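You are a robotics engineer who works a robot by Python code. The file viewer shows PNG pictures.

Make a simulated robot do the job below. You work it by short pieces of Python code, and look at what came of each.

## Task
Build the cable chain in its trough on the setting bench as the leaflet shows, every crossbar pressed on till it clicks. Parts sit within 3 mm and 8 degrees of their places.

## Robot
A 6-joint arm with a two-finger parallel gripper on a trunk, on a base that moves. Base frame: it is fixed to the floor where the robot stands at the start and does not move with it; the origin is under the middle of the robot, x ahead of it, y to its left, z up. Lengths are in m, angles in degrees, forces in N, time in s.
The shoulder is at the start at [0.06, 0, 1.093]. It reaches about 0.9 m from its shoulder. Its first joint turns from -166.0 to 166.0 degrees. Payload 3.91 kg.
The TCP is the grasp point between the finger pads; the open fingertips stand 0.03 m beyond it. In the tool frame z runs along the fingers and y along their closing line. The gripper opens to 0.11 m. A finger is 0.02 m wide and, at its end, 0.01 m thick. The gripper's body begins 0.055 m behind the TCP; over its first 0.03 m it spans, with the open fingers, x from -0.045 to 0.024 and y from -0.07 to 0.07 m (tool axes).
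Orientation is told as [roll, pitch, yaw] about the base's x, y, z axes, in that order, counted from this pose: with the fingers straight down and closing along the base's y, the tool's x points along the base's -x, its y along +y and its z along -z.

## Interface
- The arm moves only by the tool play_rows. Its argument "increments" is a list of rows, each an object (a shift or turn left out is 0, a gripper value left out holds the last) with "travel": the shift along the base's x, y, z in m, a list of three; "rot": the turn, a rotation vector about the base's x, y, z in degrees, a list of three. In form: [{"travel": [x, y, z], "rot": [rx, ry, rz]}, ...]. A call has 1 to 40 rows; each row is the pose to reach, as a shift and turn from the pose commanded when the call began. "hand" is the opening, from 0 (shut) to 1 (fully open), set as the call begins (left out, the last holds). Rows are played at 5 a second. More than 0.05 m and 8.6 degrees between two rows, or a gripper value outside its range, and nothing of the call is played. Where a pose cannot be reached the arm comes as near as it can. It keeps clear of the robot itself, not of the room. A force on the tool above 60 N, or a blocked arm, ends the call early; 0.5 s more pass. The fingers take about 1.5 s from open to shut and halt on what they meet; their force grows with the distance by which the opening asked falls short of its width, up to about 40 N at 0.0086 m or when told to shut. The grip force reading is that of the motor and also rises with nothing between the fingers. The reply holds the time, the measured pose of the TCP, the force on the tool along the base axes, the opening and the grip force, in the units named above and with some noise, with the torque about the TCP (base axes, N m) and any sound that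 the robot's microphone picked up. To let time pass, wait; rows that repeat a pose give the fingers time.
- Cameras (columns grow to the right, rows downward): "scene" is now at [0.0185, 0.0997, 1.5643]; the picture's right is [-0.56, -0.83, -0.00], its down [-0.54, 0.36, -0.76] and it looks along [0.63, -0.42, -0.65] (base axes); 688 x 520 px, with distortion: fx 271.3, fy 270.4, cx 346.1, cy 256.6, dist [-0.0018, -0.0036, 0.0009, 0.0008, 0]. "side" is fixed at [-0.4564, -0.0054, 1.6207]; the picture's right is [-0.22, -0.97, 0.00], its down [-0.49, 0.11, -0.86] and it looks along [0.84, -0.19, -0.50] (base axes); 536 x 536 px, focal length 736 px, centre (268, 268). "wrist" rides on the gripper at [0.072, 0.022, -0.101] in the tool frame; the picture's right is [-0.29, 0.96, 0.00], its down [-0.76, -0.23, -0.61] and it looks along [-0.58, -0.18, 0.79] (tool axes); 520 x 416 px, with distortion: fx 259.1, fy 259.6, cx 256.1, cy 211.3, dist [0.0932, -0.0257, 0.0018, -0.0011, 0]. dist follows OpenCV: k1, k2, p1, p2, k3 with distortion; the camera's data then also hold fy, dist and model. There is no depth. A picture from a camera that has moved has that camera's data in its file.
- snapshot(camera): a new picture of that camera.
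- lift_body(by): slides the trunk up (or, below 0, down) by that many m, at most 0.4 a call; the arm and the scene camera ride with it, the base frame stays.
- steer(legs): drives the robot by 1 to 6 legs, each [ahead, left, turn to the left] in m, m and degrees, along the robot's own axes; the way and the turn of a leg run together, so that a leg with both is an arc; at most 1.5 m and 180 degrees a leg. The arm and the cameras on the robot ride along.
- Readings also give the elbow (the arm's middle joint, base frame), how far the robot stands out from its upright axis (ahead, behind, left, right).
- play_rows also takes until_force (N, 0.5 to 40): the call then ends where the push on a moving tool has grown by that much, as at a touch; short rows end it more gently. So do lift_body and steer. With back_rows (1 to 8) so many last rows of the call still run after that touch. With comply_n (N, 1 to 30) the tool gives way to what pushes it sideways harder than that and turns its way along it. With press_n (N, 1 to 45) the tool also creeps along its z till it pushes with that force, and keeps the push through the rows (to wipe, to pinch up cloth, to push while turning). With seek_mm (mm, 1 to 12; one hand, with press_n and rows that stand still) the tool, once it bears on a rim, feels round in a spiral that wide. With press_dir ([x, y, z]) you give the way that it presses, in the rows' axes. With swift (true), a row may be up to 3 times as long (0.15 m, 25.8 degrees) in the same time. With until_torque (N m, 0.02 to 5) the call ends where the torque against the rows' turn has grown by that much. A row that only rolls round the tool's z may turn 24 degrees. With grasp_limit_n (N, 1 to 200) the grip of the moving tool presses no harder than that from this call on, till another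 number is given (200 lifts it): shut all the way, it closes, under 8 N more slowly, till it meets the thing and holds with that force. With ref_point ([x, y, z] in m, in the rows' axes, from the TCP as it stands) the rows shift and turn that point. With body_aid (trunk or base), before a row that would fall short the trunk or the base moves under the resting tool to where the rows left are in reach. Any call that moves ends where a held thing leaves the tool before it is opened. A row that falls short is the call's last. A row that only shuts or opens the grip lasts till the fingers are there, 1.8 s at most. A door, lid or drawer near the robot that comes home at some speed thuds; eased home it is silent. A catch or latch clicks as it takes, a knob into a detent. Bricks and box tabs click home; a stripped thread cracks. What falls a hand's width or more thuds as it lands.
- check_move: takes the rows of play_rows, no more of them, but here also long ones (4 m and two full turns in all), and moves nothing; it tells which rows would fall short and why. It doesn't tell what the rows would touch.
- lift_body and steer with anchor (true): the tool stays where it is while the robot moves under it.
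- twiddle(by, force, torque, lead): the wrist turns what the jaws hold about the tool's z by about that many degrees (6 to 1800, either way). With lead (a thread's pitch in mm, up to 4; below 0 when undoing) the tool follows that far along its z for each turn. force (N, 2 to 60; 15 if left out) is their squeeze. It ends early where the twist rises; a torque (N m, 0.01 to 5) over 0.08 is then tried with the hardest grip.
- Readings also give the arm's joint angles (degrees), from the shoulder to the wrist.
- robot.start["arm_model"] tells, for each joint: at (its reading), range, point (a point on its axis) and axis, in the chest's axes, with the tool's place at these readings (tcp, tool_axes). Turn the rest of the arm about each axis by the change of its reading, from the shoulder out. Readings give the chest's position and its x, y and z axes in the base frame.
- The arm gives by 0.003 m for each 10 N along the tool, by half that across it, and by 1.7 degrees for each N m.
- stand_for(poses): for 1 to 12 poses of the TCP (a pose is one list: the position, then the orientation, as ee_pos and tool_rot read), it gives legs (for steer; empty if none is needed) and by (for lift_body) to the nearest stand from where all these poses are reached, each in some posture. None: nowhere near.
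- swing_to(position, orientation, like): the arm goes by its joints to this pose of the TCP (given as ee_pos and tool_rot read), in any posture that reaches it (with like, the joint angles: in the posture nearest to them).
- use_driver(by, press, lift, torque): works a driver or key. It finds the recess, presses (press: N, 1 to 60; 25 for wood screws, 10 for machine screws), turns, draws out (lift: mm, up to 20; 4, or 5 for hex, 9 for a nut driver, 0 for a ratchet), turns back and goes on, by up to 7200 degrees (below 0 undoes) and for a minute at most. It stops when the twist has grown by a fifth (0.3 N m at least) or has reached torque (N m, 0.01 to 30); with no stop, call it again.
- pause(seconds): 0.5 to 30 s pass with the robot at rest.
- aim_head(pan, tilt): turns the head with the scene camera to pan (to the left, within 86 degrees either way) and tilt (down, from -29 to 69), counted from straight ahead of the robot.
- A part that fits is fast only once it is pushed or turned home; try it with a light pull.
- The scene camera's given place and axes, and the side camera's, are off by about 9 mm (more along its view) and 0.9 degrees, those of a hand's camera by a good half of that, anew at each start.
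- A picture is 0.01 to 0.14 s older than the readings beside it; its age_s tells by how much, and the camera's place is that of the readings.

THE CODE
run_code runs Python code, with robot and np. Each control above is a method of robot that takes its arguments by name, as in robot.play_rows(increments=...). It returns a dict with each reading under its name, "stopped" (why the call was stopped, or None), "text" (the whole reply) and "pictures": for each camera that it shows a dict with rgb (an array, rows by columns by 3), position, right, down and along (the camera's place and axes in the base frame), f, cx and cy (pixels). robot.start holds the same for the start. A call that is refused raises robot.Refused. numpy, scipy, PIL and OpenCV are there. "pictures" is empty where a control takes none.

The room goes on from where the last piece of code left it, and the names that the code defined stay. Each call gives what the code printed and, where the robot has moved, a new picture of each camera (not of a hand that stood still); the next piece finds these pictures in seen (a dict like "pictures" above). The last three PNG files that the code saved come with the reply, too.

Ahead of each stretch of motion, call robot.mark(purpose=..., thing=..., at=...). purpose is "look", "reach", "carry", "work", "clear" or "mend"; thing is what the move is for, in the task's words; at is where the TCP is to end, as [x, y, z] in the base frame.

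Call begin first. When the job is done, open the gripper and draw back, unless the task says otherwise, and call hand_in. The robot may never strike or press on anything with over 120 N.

Request:
begin()

```text
The code runs in /workdir/runs/start0.
time_s: 0.0
ee_pos: [0.1636, -0.3929, 1.132]
tool_rot: [0.1, 0.0, 0.0]
force: [-1.3, -0.8, -0.6]
moment: [0.05, 0.01, 0.04]
finger_gap: 0.1099
grip_force: 0.0
joint angles: [75.1, 18.6, 0.0, 85.3, 0.0, 76.2, -75.1]
elbow: [0.0815, -0.0852, 1.4465]
trunk travel left (down, up): [-0.533, 0.057]
robot x, y, heading: [0.0017, -0.0007, 0.0]
stands out: [0.296, 0.296, 0.296, 0.463]
chest position: [0.0, 0.0002, 1.0932]
chest axes: [[1.0, 0.0, 0.0001], [0.0, 1.0, 0.0003], [-0.0001, -0.0003, 1.0]]
head pan, tilt: [-33.8, 40.3]
at 0 s; pictures: scene, wrist, side
```

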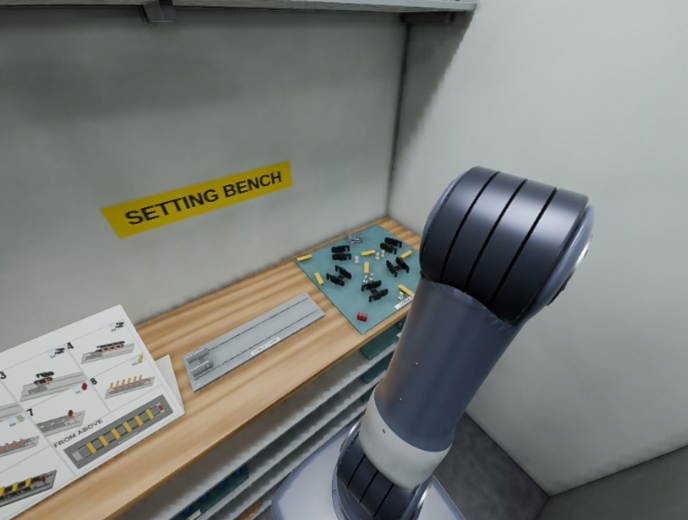

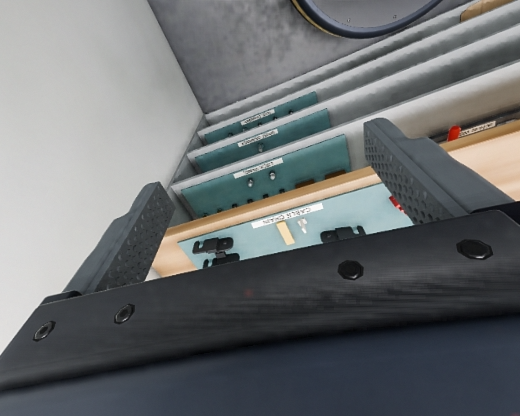

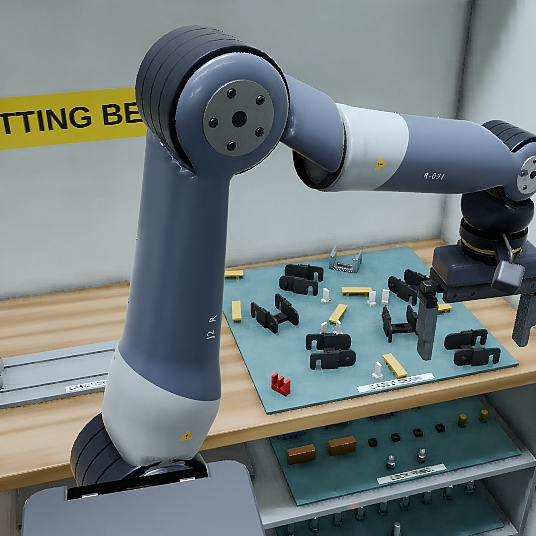

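```python
import numpy as np, cv2
from PIL import Image
print(robot.start.keys())
for k,v in robot.start.items():
    if k not in('pictures','text'): print(k,v)
for k,p in robot.start['pictures'].items():
    print(k,{a:(b if a!='rgb' else b.shape) for a,b in p.items()})
def crop(p,box,s,name):
    im=p['rgb'] if isinstance(p,dict) else p
    x0,y0,x1,y1=box
    c=im[y0:y1,x0:x1]
    c=cv2.resize(c,None,fx=s,fy=s,interpolation=cv2.INTER_CUBIC)
    Image.fromarray(c).save(name)
P=robot.start['pictures']
crop(P['scene'],(0,290,200,520),5,'a.png')
crop(P['side'],(210,230,536,430),4,'b.png')
crop(P['scene'],(170,200,440,400),4,'c.png')
```

```text
dict_keys(['stopped', 'text', 'time_s', 'ee_pos', 'tool_rot', 'force', 'moment', 'finger_gap', 'grip_force', 'joint angles', 'elbow', 'trunk travel left (down, up)', 'robot x, y, heading', 'stands out', 'chest position', 'chest axes', 'head pan, tilt', 'pictures', 'arm_model'])
stopped None
time_s 0.0
ee_pos [0.1636, -0.3929, 1.132]
tool_rot [0.1, 0.0, 0.0]
force [-1.3, -0.8, -0.6]
moment [0.05, 0.01, 0.04]
finger_gap 0.1099
grip_force 0.0
joint angles [75.1, 18.6, 0.0, 85.3, 0.0, 76.2, -75.1]
elbow [0.0815, -0.0852, 1.4465]
trunk travel left (down, up) [-0.533, 0.057]
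robot x, y, heading [0.0017, -0.0007, 0.0]
stands out [0.296, 0.296, 0.296, 0.463]
chest position [0.0, 0.0002, 1.0932]
chest axes [[1.0, 0.0, 0.0001], [0.0, 1.0, 0.0003], [-0.0001, -0.0003, 1.0]]
head pan, tilt [-33.8, 40.3]
arm_model {'at': [75.06, 18.58, 0.0, 85.26, 0.01, 76.16, -75.09], 'range': [[-164.0, 164.0], [-84.0, 118.0], [0.0, 0.0], [2.0, 152.0], [-164.0, 164.0], [-115.0, 115.0], [-172.0, 172.0]], 'point': [[0.0601, 0.0003, -0.1655], [0.0601, 0.0004, 0.0002], [0.0691, -0.0332, 0.1037], [0.0827, -0.0841, 0.3548], [0.1077, -0.178, 0.3], [0.1649, -0.3924, 0.2454], [0.1649, -0.3924, 0.1754]], 'axis': [[-0.0001, -0.0003, -1.0], [0.9662, 0.2578, -0.0002], [0.0, 0.0, 0.0], [0.9662, 0.2578, -0.0002], [0.2503, -0.9382, -0.2389], [0.9662, 0.2578, -0.0001], [0.0, -0.0004, -1.0]], 'slides': [False, False, False, False, False, False, False], 'tcp': [0.1649, -0.3925, 0.0404], 'tool_axes': [[-1.0, -0.0004, 0.0], [-0.0004, 1.0, -0.0004], [0.0, -0.0004, -1.0]]}
scene {'position': array([0.0185, 0.0997, 1.5643]), 'right': array([-5.561e-01, -8.311e-01, -3.000e-04]), 'down': array([-0.5376,  0.36  , -0.7625]), 'along': array([ 0.6339, -0.4238, -0.647 ]), 'f': 271.3, 'cx': 346.1, 'cy': 256.6, 'fy': 270.4, 'dist': array([-0.0018, -0.0036,  0.0009,  0.0008,  0.    ]), 'model': 'radial', 'age_s': 0.092, 'rgb': (520, 688, 3)}
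wrist {'position': array([ 0.0917, -0.3706,  1.234 ]), 'right': array([2.877e-01, 9.577e-01, 6.000e-04]), 'down': array([ 0.7602, -0.2287,  0.6082]), 'along': array([ 0.5826, -0.1745, -0.7938]), 'f': 259.1, 'cx': 256.1, 'cy': 211.3, 'fy': 259.6, 'dist': array([ 0.0932, -0.0257,  0.0018, -0.0011,  0.    ]), 'model': 'radial', 'age_s': 0.091, 'rgb': (416, 520, 3)}
side {'position': array([-0.4564, -0.0054,  1.6207]), 'right': array([-0.2239, -0.9746,  0.    ]), 'down': array([-0.4908,  0.1128, -0.8639]), 'along': array([ 0.842 , -0.1935, -0.5036]), 'f': 736.3, 'cx': 268.0, 'cy': 268.0, 'age_s': 0.096, 'rgb': (536, 536, 3)}
at 0 s; pictures: a.png, b.png, c.png
```

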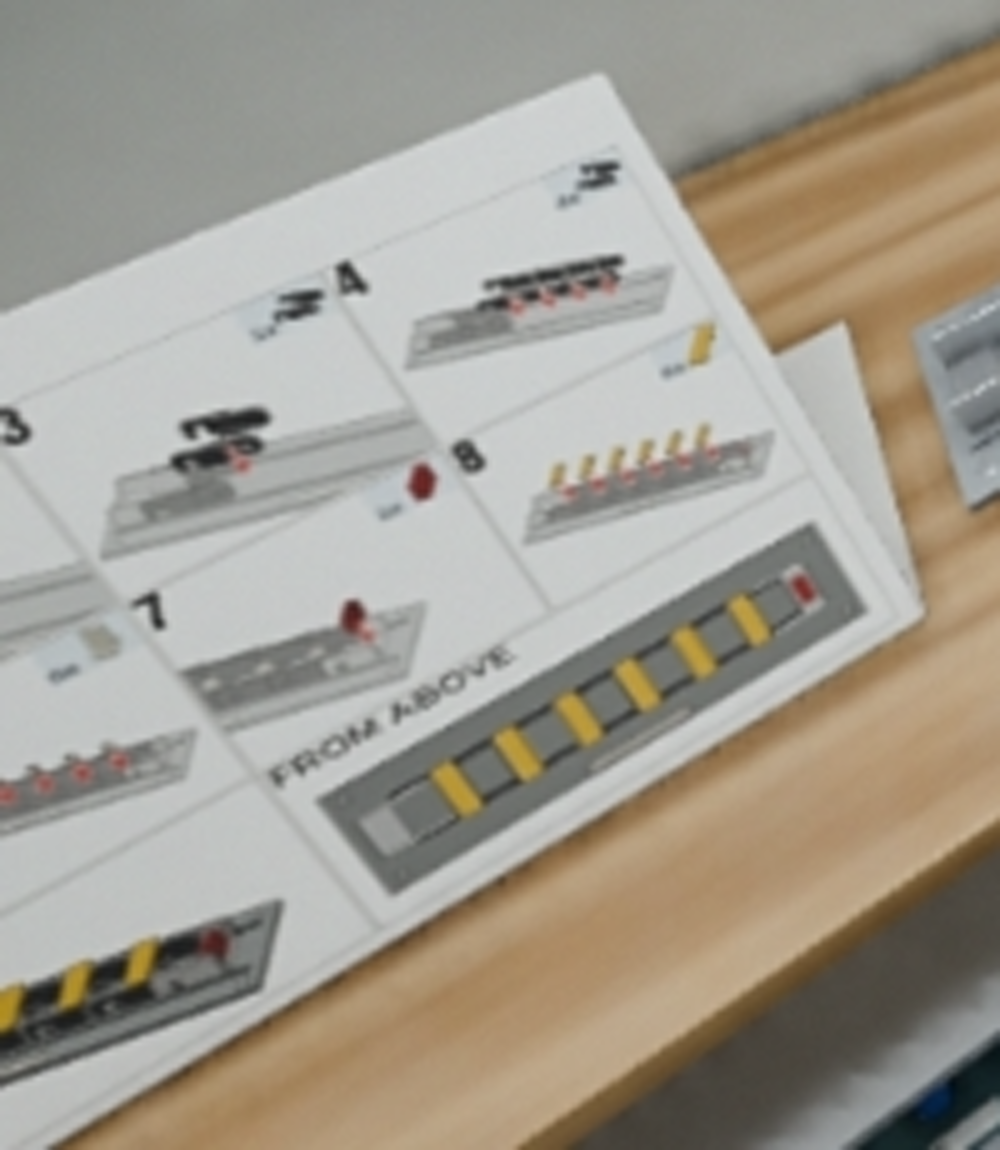

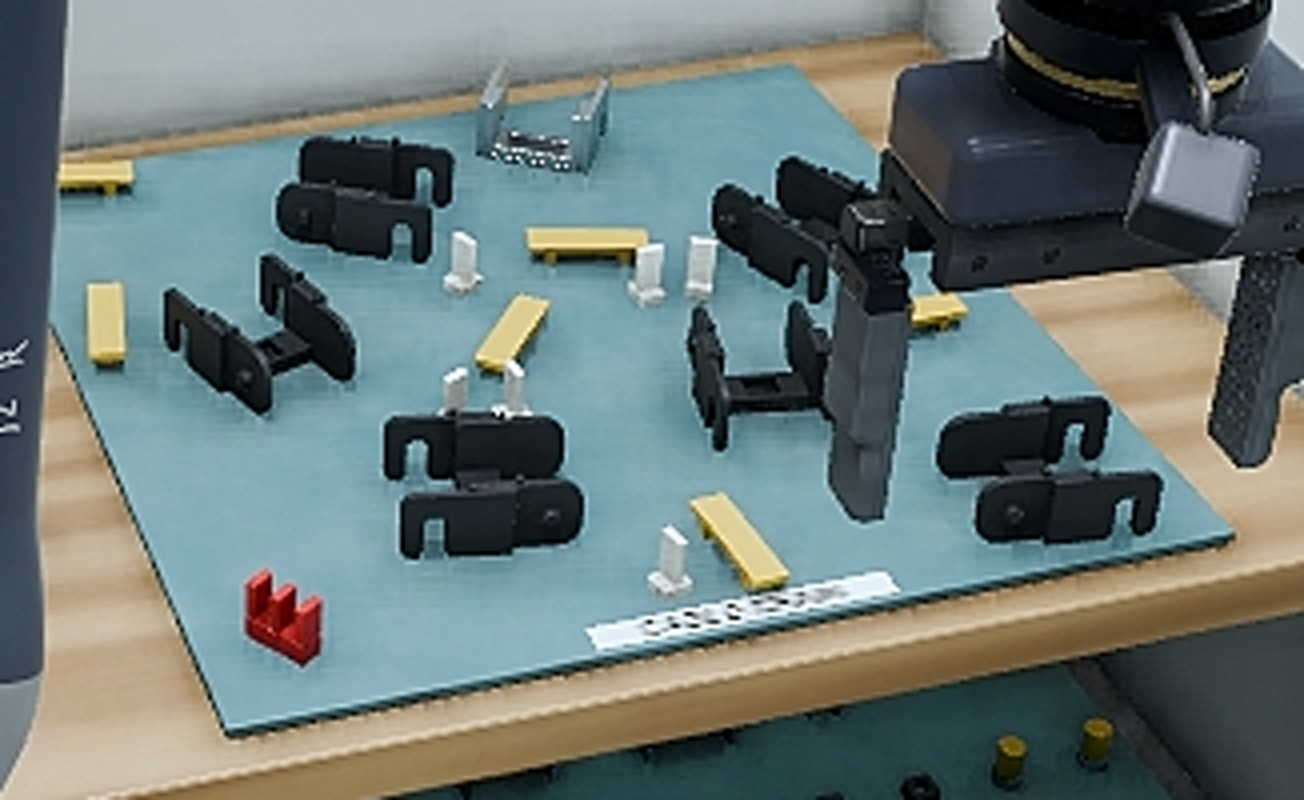

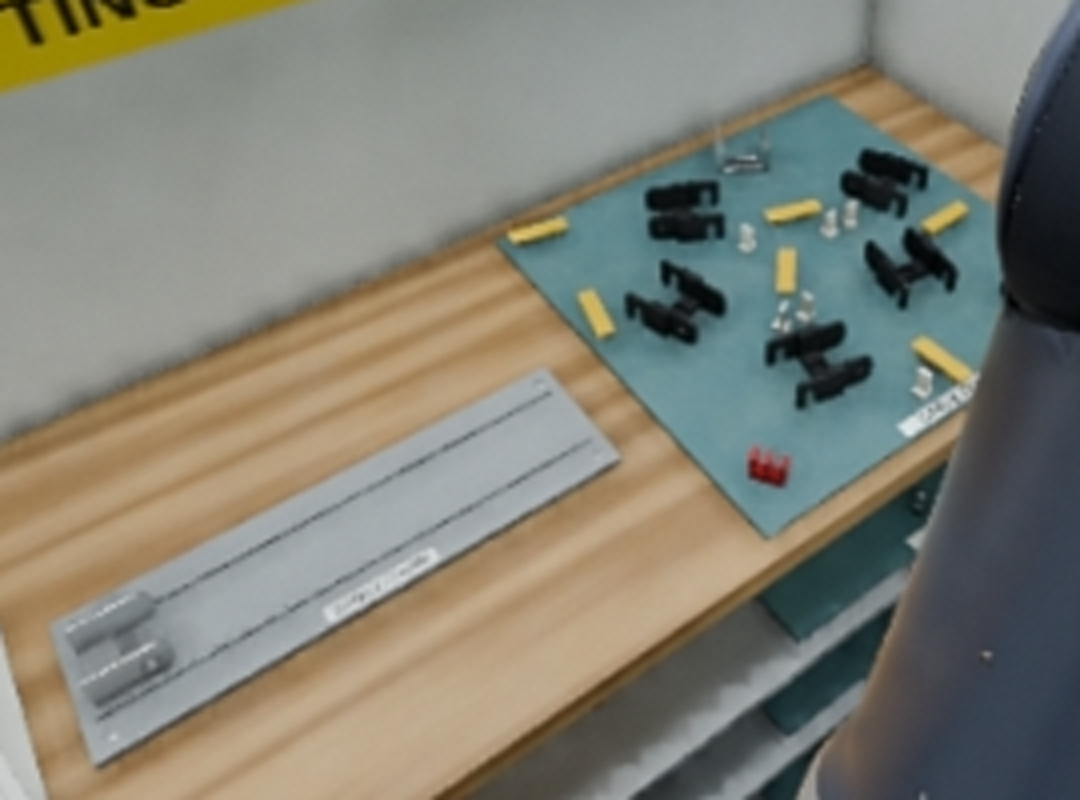

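```python
def ray(p,u,v):
    fx=p['f']; fy=p.get('fy',fx)
    K=np.array([[fx,0,p['cx']],[0,fy,p['cy']],[0,0,1.]])
    d=p.get('dist',np.zeros(5))
    n=cv2.undistortPointsIter(np.array([[[u,v]]],float),K,np.array(d,float),None,None,(cv2.TERM_CRITERIA_COUNT|cv2.TERM_CRITERIA_EPS,50,1e-10))[0,0]
    r=n[0]*np.array(p['right'])+n[1]*np.array(p['down'])+np.array(p['along'])
    return np.array(p['position']),r/np.linalg.norm(r)
def onz(p,u,v,z):
    o,r=ray(p,u,v); return o+r*(z-o[2])/r[2]
def proj(p,X):
    X=np.atleast_2d(np.array(X,float))-np.array(p['position'])
    c=np.stack([X@np.array(p['right']),X@np.array(p['down']),X@np.array(p['along'])],1)
    fx=p['f']; fy=p.get('fy',fx)
    K=np.array([[fx,0,p['cx']],[0,fy,p['cy']],[0,0,1.]])
    uv,_=cv2.projectPoints(c,np.zeros(3),np.zeros(3),K,np.array(p.get('dist',np.zeros(5)),float))
    return uv[:,0]
def tri(obs):
    A=np.zeros((3,3));b=np.zeros(3)
    for p,u,v in obs:
        o,r=ray(p,u,v);M=np.eye(3)-np.outer(r,r);A+=M;b+=M@o
    X=np.linalg.solve(A,b)
    return X,[np.round(proj(p,X)[0]-[u,v],1) for p,u,v in obs]
P0=P
sc=lambda x,y:(170+x/4-.375,200+y/4-.375)
sd=lambda x,y:(210+x/4-.375,230+y/4-.375)
for a,b in [((768,535),(228,735)),((828,97),(792,65)),((768,468),(283,620)),((786,270),(512,332)),((595,313),(105,322))]:
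    print(tri([(P['scene'],*sc(*a)),(P['side'],*sd(*b))]))
print(onz(P['scene'],100,400,0.9),onz(P['scene'],0,440,0.9))
```

```text
(array([ 0.38218693, -0.19758865,  0.86386617]), [array([-0.4,  0.6]), array([ 1.1, -0.9])])
(array([ 0.80941054, -0.59797168,  0.87661352]), [array([ 0.1, -0.4]), array([-0.4,  0.7])])
(array([ 0.42263507, -0.22766524,  0.88075921]), [array([-0.1,  0.1]), array([ 0.2, -0.2])])
(array([ 0.59638414, -0.37637978,  0.88070943]), [array([-0., -0.]), array([-0.,  0.])])
(array([ 0.64261746, -0.19873138,  0.88331088]), [array([-0.1,  0.2]), array([ 0.3, -0.3])])
[0.55832456 0.43280019 0.9       ] [0.57790947 0.61504982 0.9       ]
at 0 s; pictures: none, as the robot has not moved
```

```python
robot.mark(purpose="look",thing="leaflet",at=[0.1636,-0.3929,1.132])
r=robot.aim_head(pan=32,tilt=48)
print(r['text'])
```

```text
time_s: 1.8
ee_pos: [0.1636, -0.3928, 1.132]
tool_rot: [0.1, 0.0, 0.0]
force: [0.3, -0.5, 0.6]
moment: [0.07, -0.02, -0.02]
finger_gap: 0.1099
grip_force: 0.1
joint angles: [75.1, 18.6, 0.0, 85.3, 0.0, 76.2, -75.1]
elbow: [0.0815, -0.0852, 1.4465]
trunk travel left (down, up): [-0.533, 0.057]
robot x, y, heading: [0.0017, -0.0007, 0.0]
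stands out: [0.296, 0.296, 0.296, 0.463]
chest position: [0.0, 0.0003, 1.0932]
chest axes: [[1.0, 0.0, 0.0001], [0.0, 1.0, 0.0003], [-0.0001, -0.0003, 1.0]]
head pan, tilt: [31.9, 47.9]
at 2 s; pictures: scene, wrist, side
```

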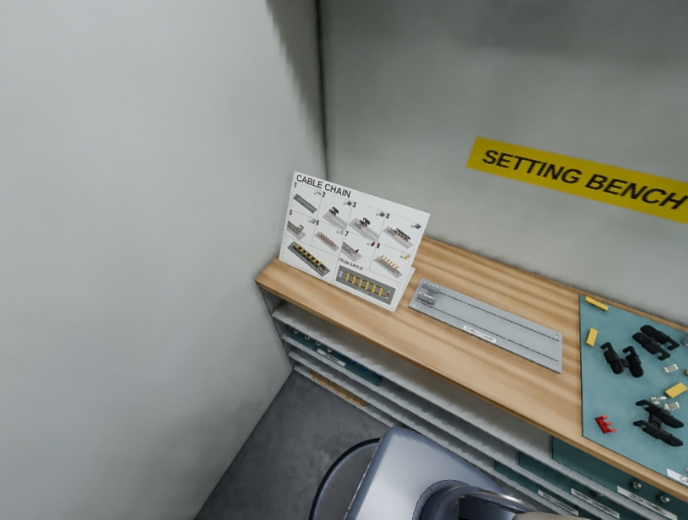

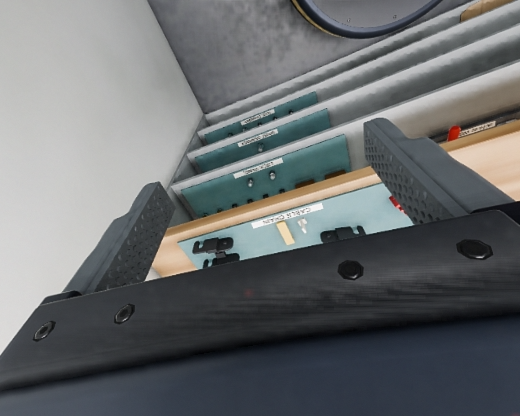

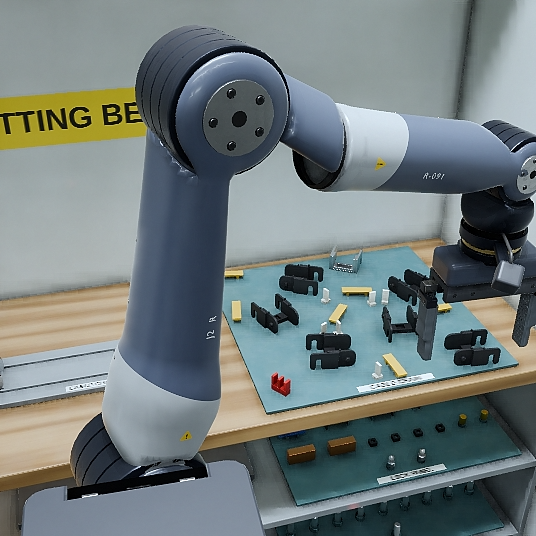

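```python
def snap(cam,n=1):
    ps=[robot.snapshot(camera=cam)['pictures'][cam] for i in range(n)]
    p=dict(ps[-1]); 
    if n>1: p['rgb']=np.clip(np.mean([q['rgb'].astype(float) for q in ps],0)+.5,0,255).astype(np.uint8)
    return p
S1=snap('scene',6)
print({k:v for k,v in S1.items() if k!='rgb'})
src=np.float32([[294,171],[431,213],[394,311],[278,260]])
dst=np.float32([[0,0],[1400,0],[1400,1000],[0,1000]])
H=cv2.getPerspectiveTransform(src,dst)
Image.fromarray(cv2.warpPerspective(S1['rgb'],H,(1400,1000),flags=cv2.INTER_CUBIC)).save('a.png')
crop(S1,(400,260,688,480),4,'b.png')
print(tri([(P0['scene'],120,305),(S1,431,213)]))
print(tri([(P0['scene'],185,413),(S1,394,311)]))
print(tri([(P0['scene'],*sc(100,765)),(S1,409,306)]))
print(tri([(P0['scene'],*sc(620,462)),(S1,561,373)]))
```

```text
{'position': array([0.0141, 0.1986, 1.5522]), 'right': array([ 5.286e-01, -8.488e-01, -2.000e-04]), 'down': array([-0.6302, -0.3923, -0.67  ]), 'along': array([ 0.5686,  0.3543, -0.7424]), 'f': 271.3, 'cx': 346.1, 'cy': 256.6, 'fy': 270.4, 'dist': array([-0.0018, -0.0036,  0.0009,  0.0008,  0.    ]), 'model': 'radial', 'age_s': 0.094}
(array([0.66691193, 0.31738069, 1.05737734]), [array([0.1, 0.2]), array([ 0. , -0.2])])
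(array([0.53119758, 0.31985725, 0.70767784]), [array([0.2, 0.5]), array([ 0.1, -0.4])])
(array([0.57846378, 0.28263413, 0.71100068]), [array([0.4, 1. ]), array([ 0.3, -0.8])])
(array([ 0.56931701, -0.17683391,  0.76056078]), [array([0.5, 1. ]), array([ 0.5, -1.4])])
at 2 s; pictures: a.png, b.png
```

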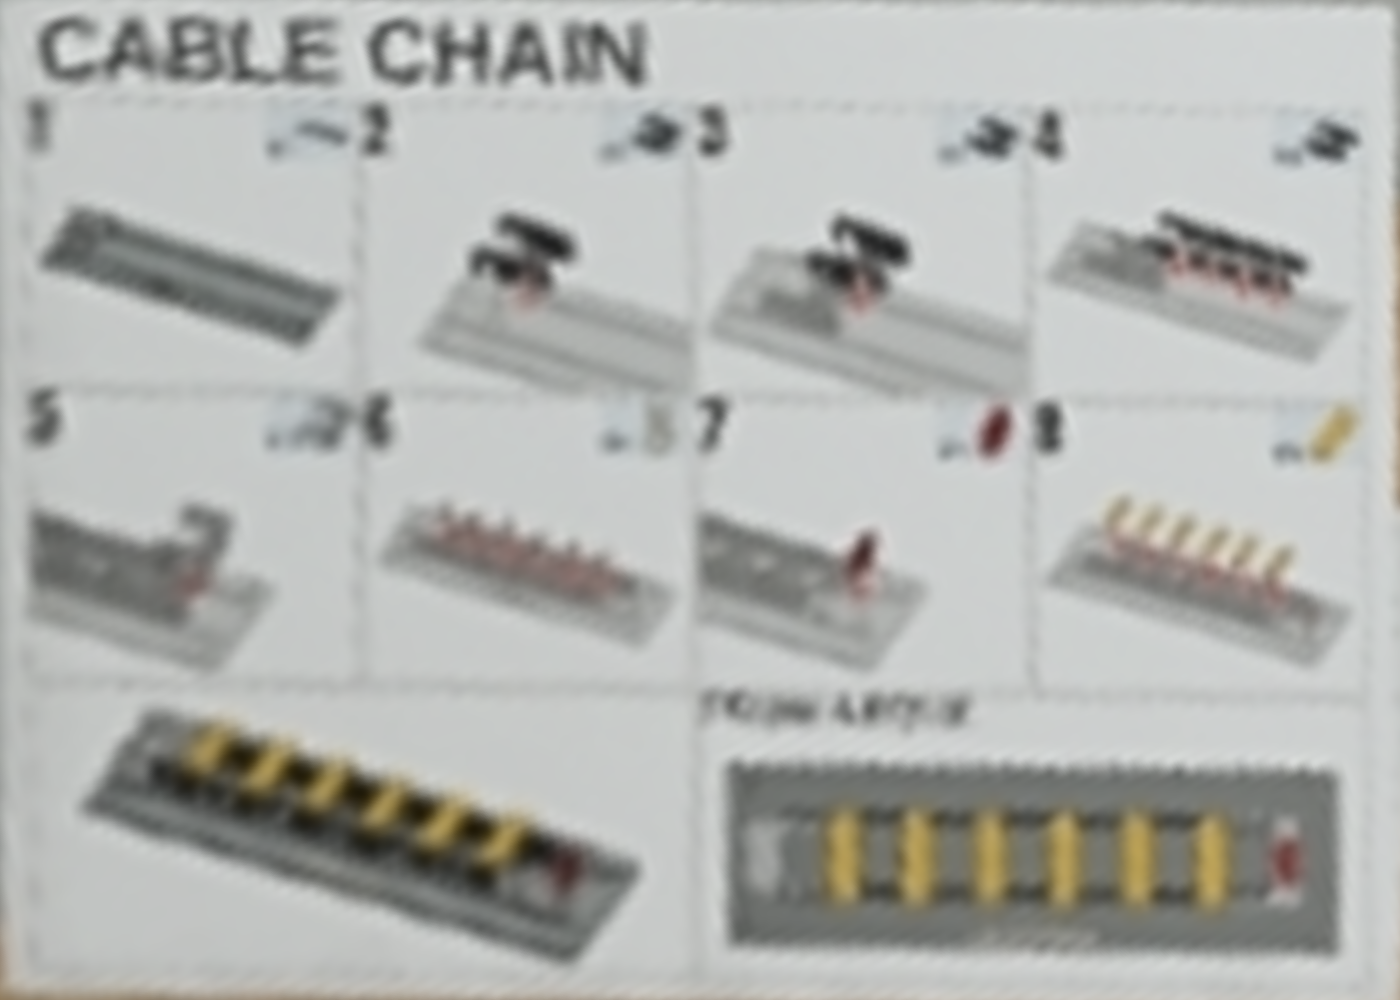

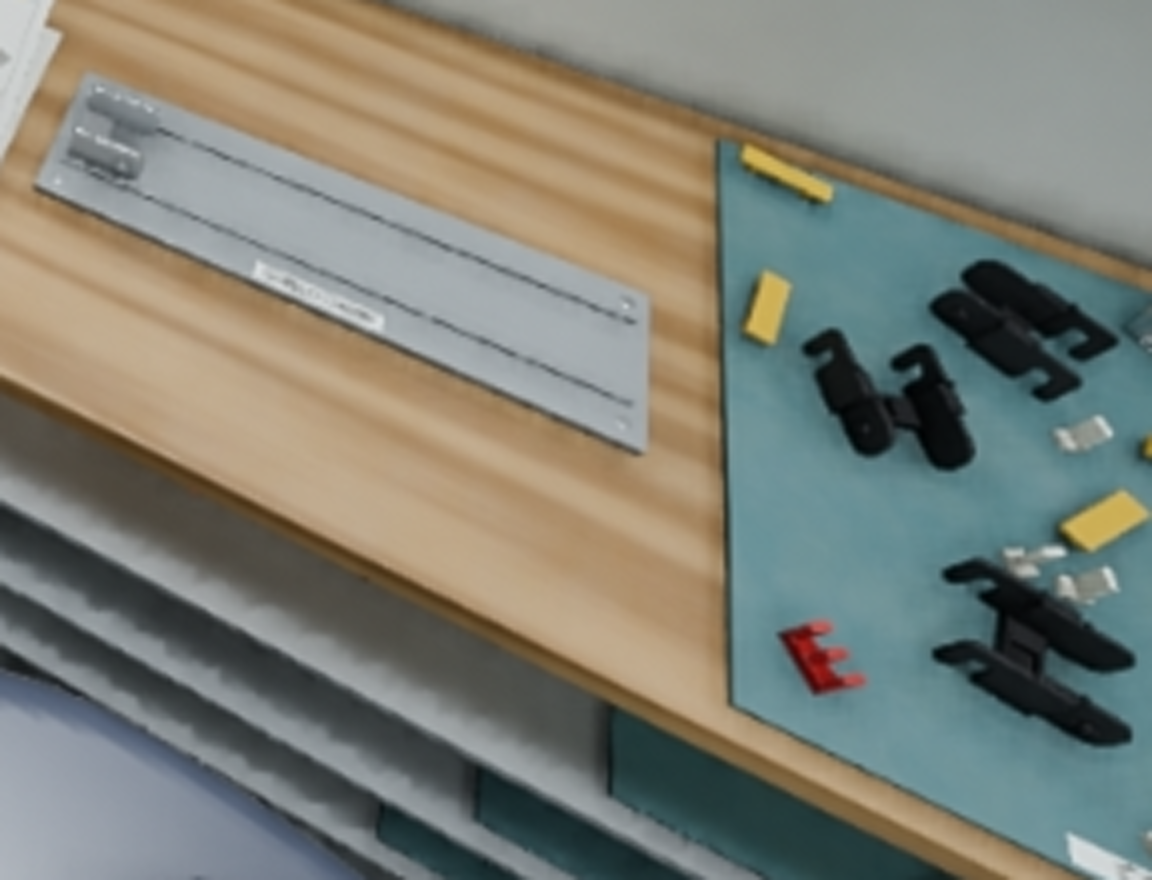

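```python
D1=snap('side',6)
def ortho(p,x0,x1,y0,y1,z,s,grid=0.05):
    # picture: up = +x, left = +y
    W=int((y1-y0)*s);Hh=int((x1-x0)*s)
    yy,xx=np.meshgrid(y1-(np.arange(W)+.5)/s,x1-(np.arange(Hh)+.5)/s)
    X=np.stack([xx.ravel(),yy.ravel(),np.full(xx.size,z)],1)
    uv=fproj(p,X).astype(np.float32)
    im=cv2.remap(p['rgb'],uv[:,0].reshape(Hh,W),uv[:,1].reshape(Hh,W),cv2.INTER_CUBIC)
    if grid:
        for gx in np.arange(np.ceil(x0/grid)*grid,x1,grid):
            r=int((x1-gx)*s); cv2.line(im,(0,r),(12,r),(255,0,255),1); cv2.putText(im,'%.2f'%gx,(14,r+4),0,.4,(255,0,255),1)
            for gy in np.arange(np.ceil(y0/grid)*grid,y1,grid):
                cv2.drawMarker(im,(int((y1-gy)*s),r),(255,0,255),0,5)
        for gy in np.arange(np.ceil(y0/grid)*grid,y1,grid):
            c=int((y1-gy)*s); cv2.putText(im,'%.2f'%gy,(c-16,12),0,.4,(255,0,255),1)
    return im
def fproj(p,X):
    X=np.atleast_2d(np.array(X,float))-np.array(p['position'])
    z=X@np.array(p['along']); z=np.where(z<1e-3,1e-3,z)
    x=X@np.array(p['right'])/z; y=X@np.array(p['down'])/z
    k1,k2,p1,p2,k3=p.get('dist',np.zeros(5))
    r2=x*x+y*y; r2c=np.minimum(r2,3.0); g=1+k1*r2c+k2*r2c**2+k3*r2c**3
    xd=x*g+2*p1*x*y+p2*(r2+2*x*x); yd=y*g+p1*(r2+2*y*y)+2*p2*x*y
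    return np.stack([p['f']*xd+p['cx'],p.get('fy',p['f'])*yd+p['cy']],1)
def save(im,n): Image.fromarray(np.ascontiguousarray(im)).save(n)
save(ortho(D1,0.3,0.9,-0.75,0.0,0.873,1600),'a.png')
save(ortho(S1,0.25,0.9,-0.5,0.7,0.873,1100),'b.png')
save(ortho(P0['scene'],0.25,0.9,-0.75,0.45,0.873,1100),'c.png')
```

```text
at 2 s; pictures: a.png, b.png, c.png
```

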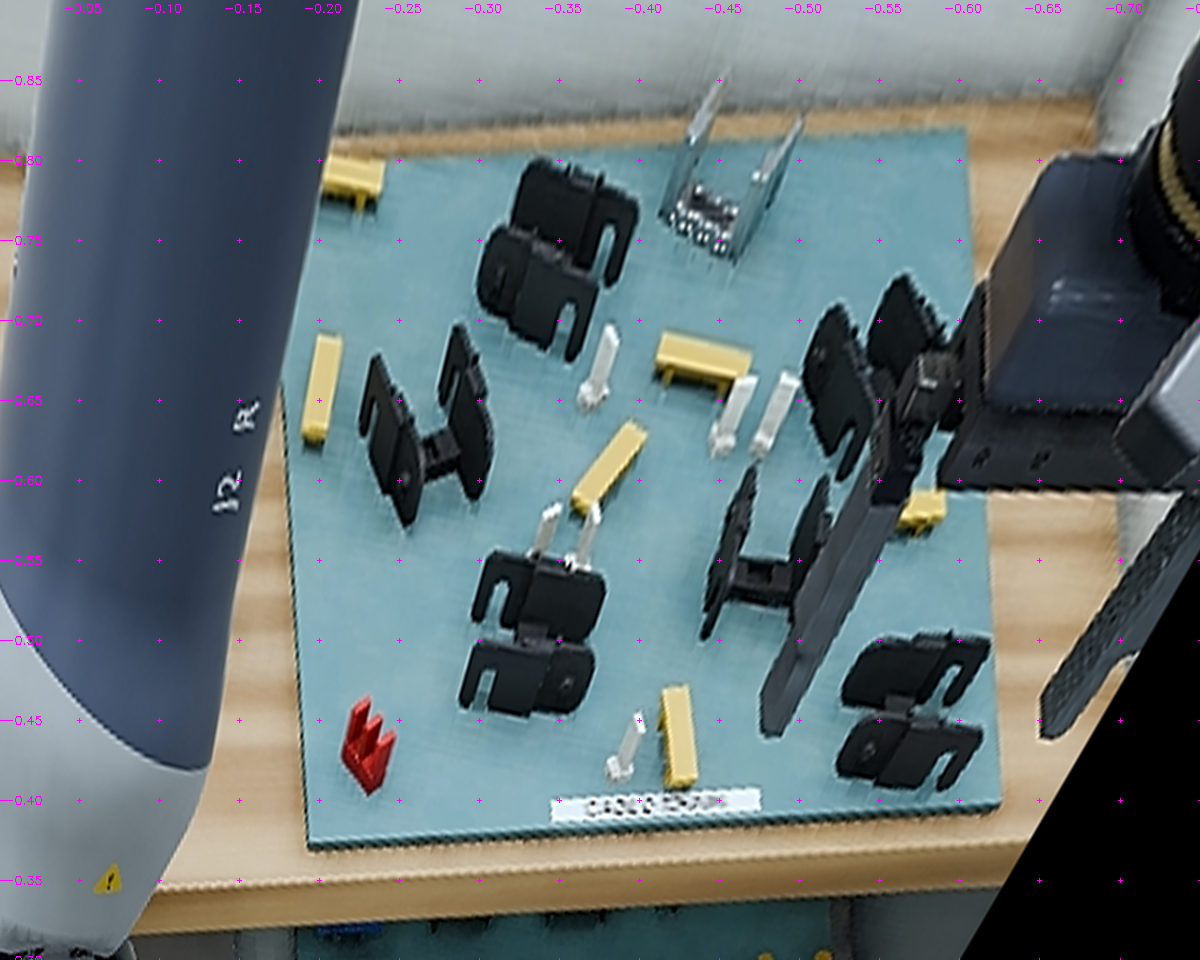

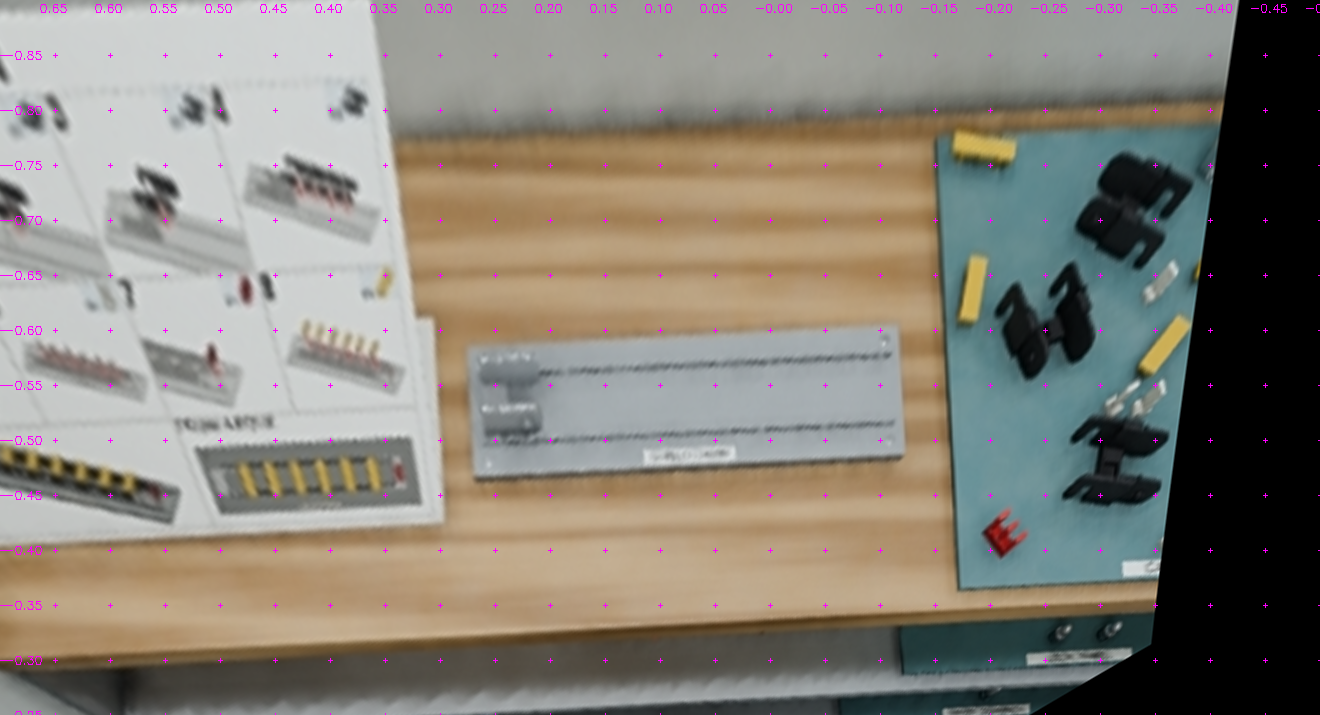

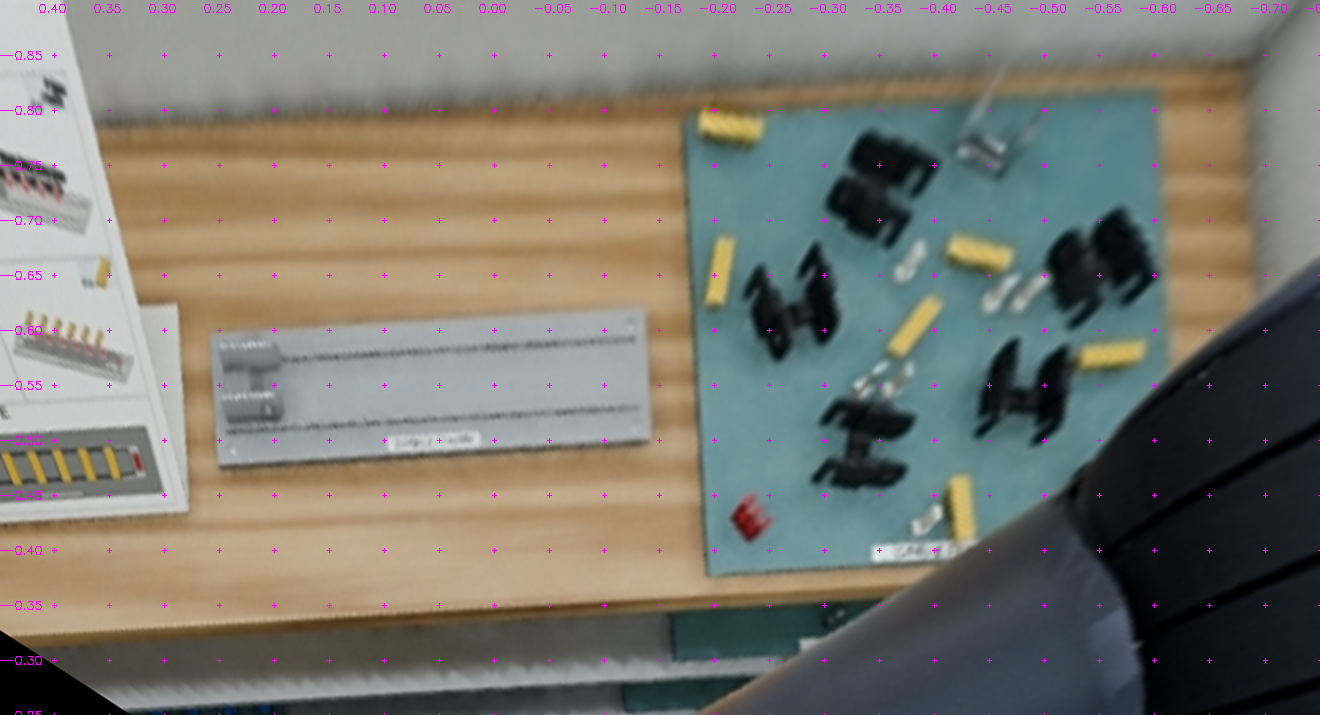

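```python
W0=snap('wrist',4)
crop(W0,(0,0,520,416),2.6,'a.png')
save(ortho(W0,0.0,0.7,-0.8,0.2,0.0,1000),'b.png')
save(ortho(S1,0.0,0.7,-0.3,0.9,0.0,1000),'c.png')
poses=[[0.54,0.16,0.92,0,0,-90],[0.54,0.16,1.0,0,0,-90],[0.77,-0.45,0.92,0,0,0],[0.77,-0.45,0.98,0,0,0],[0.78,-0.21,0.91,0,0,-90],[0.78,-0.21,0.97,0,0,-90],[0.65,-0.54,0.92,0,0,30],[0.43,-0.56,0.92,0,0,80]]
print(robot.stand_for(poses=poses)['text'])
```

```text
legs: None
by: None
at 2 s; pictures: scene, wrist, side, a.png, b.png, c.png
```

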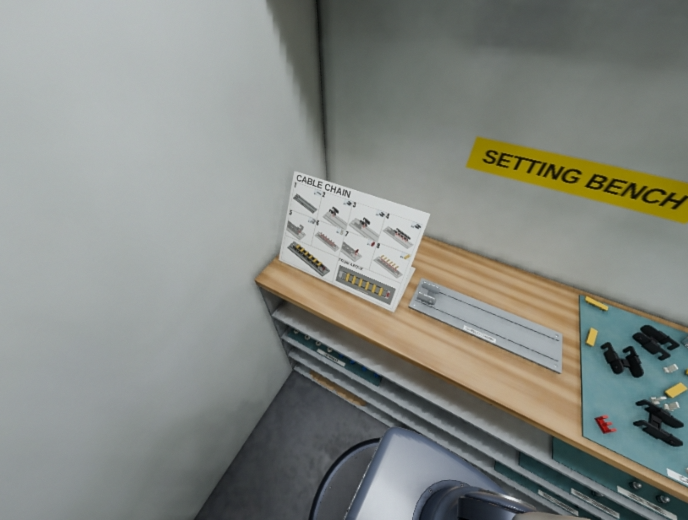

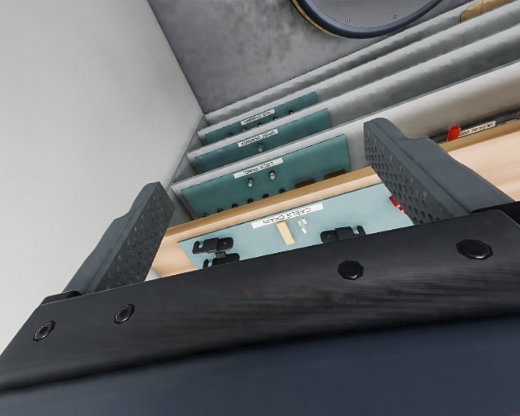

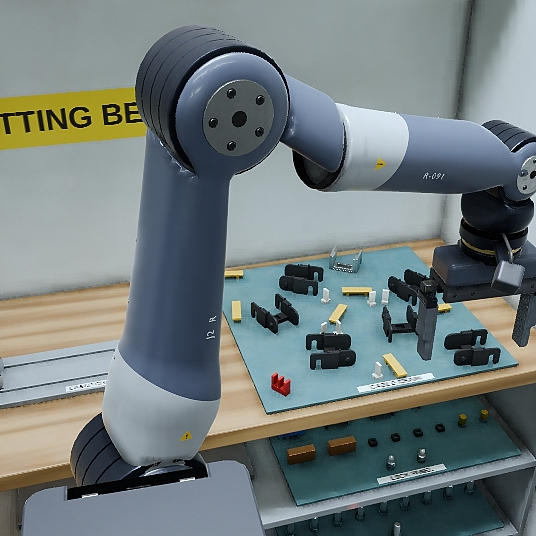

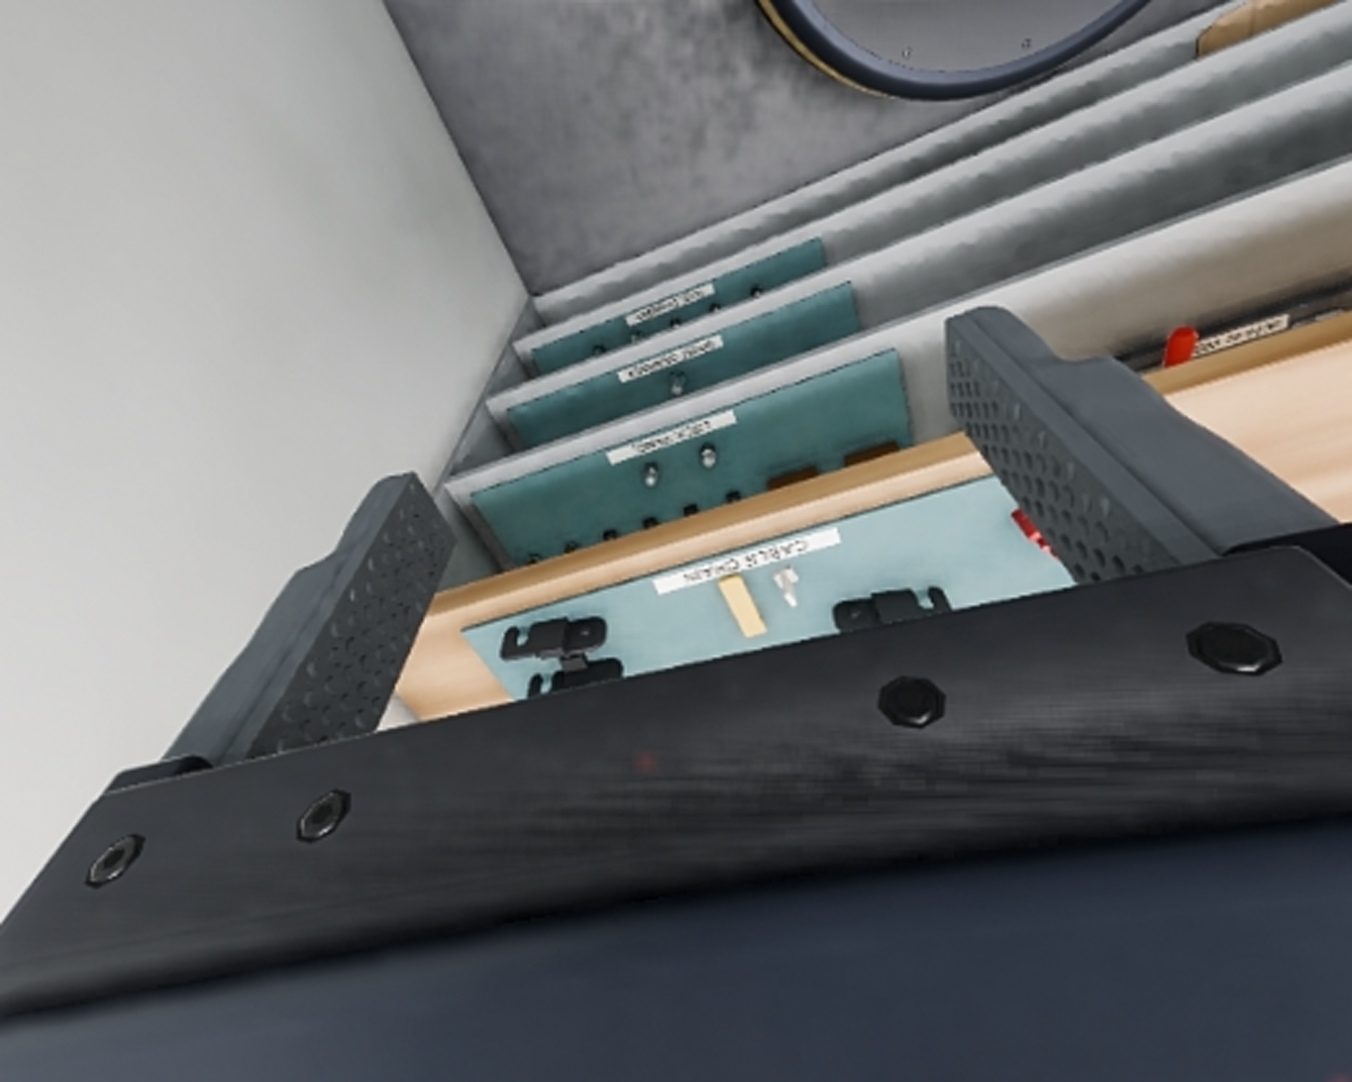

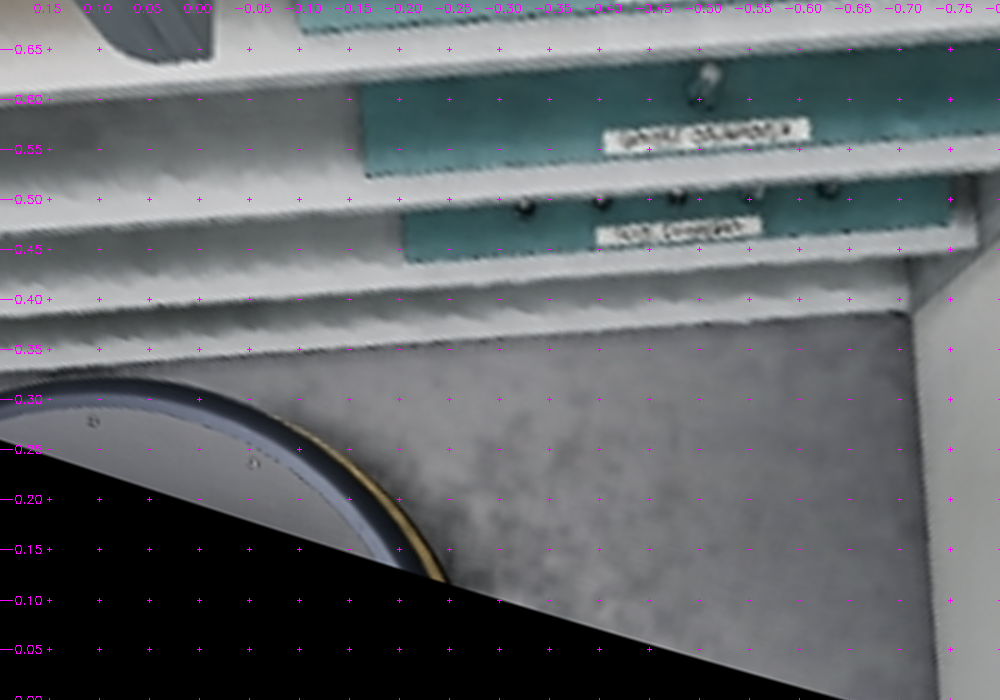

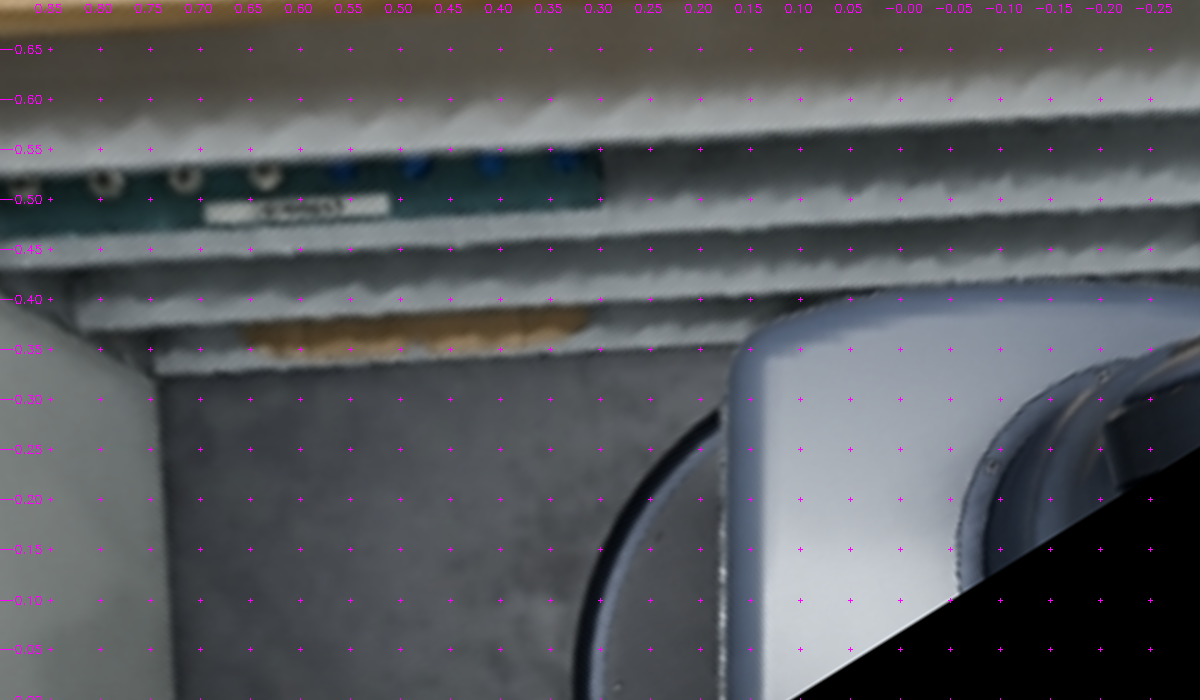

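```python
from scipy.spatial.transform import Rotation as Rot
cur=np.array([0.1636,-0.3929,1.132])
for z in (0.91,0.99):
  for R_ in (0.66,0.68,0.69,0.70,0.71):
    t=np.array([0.06+R_*np.cos(-.3),R_*np.sin(-.3),z])
    r=robot.check_move(increments=[{"travel":list(map(float,t-cur)),"rot":[0,0,0]}])
    print(z,R_,r['text'].replace('\n',' | '))
for ps in ([poses[0],poses[2]],[poses[2]],[poses[4]],[poses[0],poses[6],poses[7]],[poses[0],[0.72,-0.345,0.92,0,0,60],poses[6],poses[7]]):
    print(ps,robot.stand_for(poses=ps)['text'].replace('\n',' | '))
```

```text
0.91 0.66 every row is in reach
0.91 0.68 every row is in reach
0.91 0.69 every row is in reach
0.91 0.7 every row is in reach
0.91 0.71 would fall short: row 1 (row 1: joint 3 at its end (1 is at the shoulder); short by 0.016 m and 0.0 degrees; no clear posture reaches the last pose from here; it does with the base 0.1 m ahead and 0.0 to the left; it does with the tool turned by [0.0, -30.0, 0.0] degrees about the base axes; with body_aid the robot looks for a place from which the rows are in reach)
0.99 0.66 every row is in reach
0.99 0.68 every row is in reach
0.99 0.69 every row is in reach
0.99 0.7 would fall short: row 1 (row 1: joint 3 at its end (1 is at the shoulder); short by 0.013 m and 0.0 degrees; no clear posture reaches the last pose from here; it does with the base 0.1 m ahead and 0.0 to the left; it does with the tool turned by [0.0, -30.0, 0.0] degrees about the base axes; with body_aid the robot looks for a place from which the rows are in reach)
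0.99 0.71 would fall short: row 1 (row 1: joint 3 at its end (1 is at the shoulder); short by 0.025 m and 0.0 degrees; no clear posture reaches the last pose from here; it does with the base 0.1 m ahead and 0.0 to the left; it does with the tool turned by [0.0, -30.0, 0.0] degrees about the base axes; with body_aid the robot looks for a place from which the rows are in reach)
[[0.54, 0.16, 0.92, 0, 0, -90], [0.77, -0.45, 0.92, 0, 0, 0]] legs: None | by: None
[[0.77, -0.45, 0.92, 0, 0, 0]] legs: [[1.2, -0.225, 0.0], [0.0, 0.0, -15.0]] | by: 0.0
[[0.78, -0.21, 0.91, 0, 0, -90]] legs: [[1.2, 0.0, 0.0], [0.0, 0.0, -15.0]] | by: 0.0
[[0.54, 0.16, 0.92, 0, 0, -90], [0.65, -0.54, 0.92, 0, 0, 30], [0.43, -0.56, 0.92, 0, 0, 80]] legs: [[0.0, -0.3, 0.0], [0.0, 0.0, 15.0]] | by: 0.0
[[0.54, 0.16, 0.92, 0, 0, -90], [0.72, -0.345, 0.92, 0, 0, 60], [0.65, -0.54, 0.92, 0, 0, 30], [0.43, -0.56, 0.92, 0, 0, 80]] legs: None | by: None
at 2 s; pictures: scene, wrist, side
```

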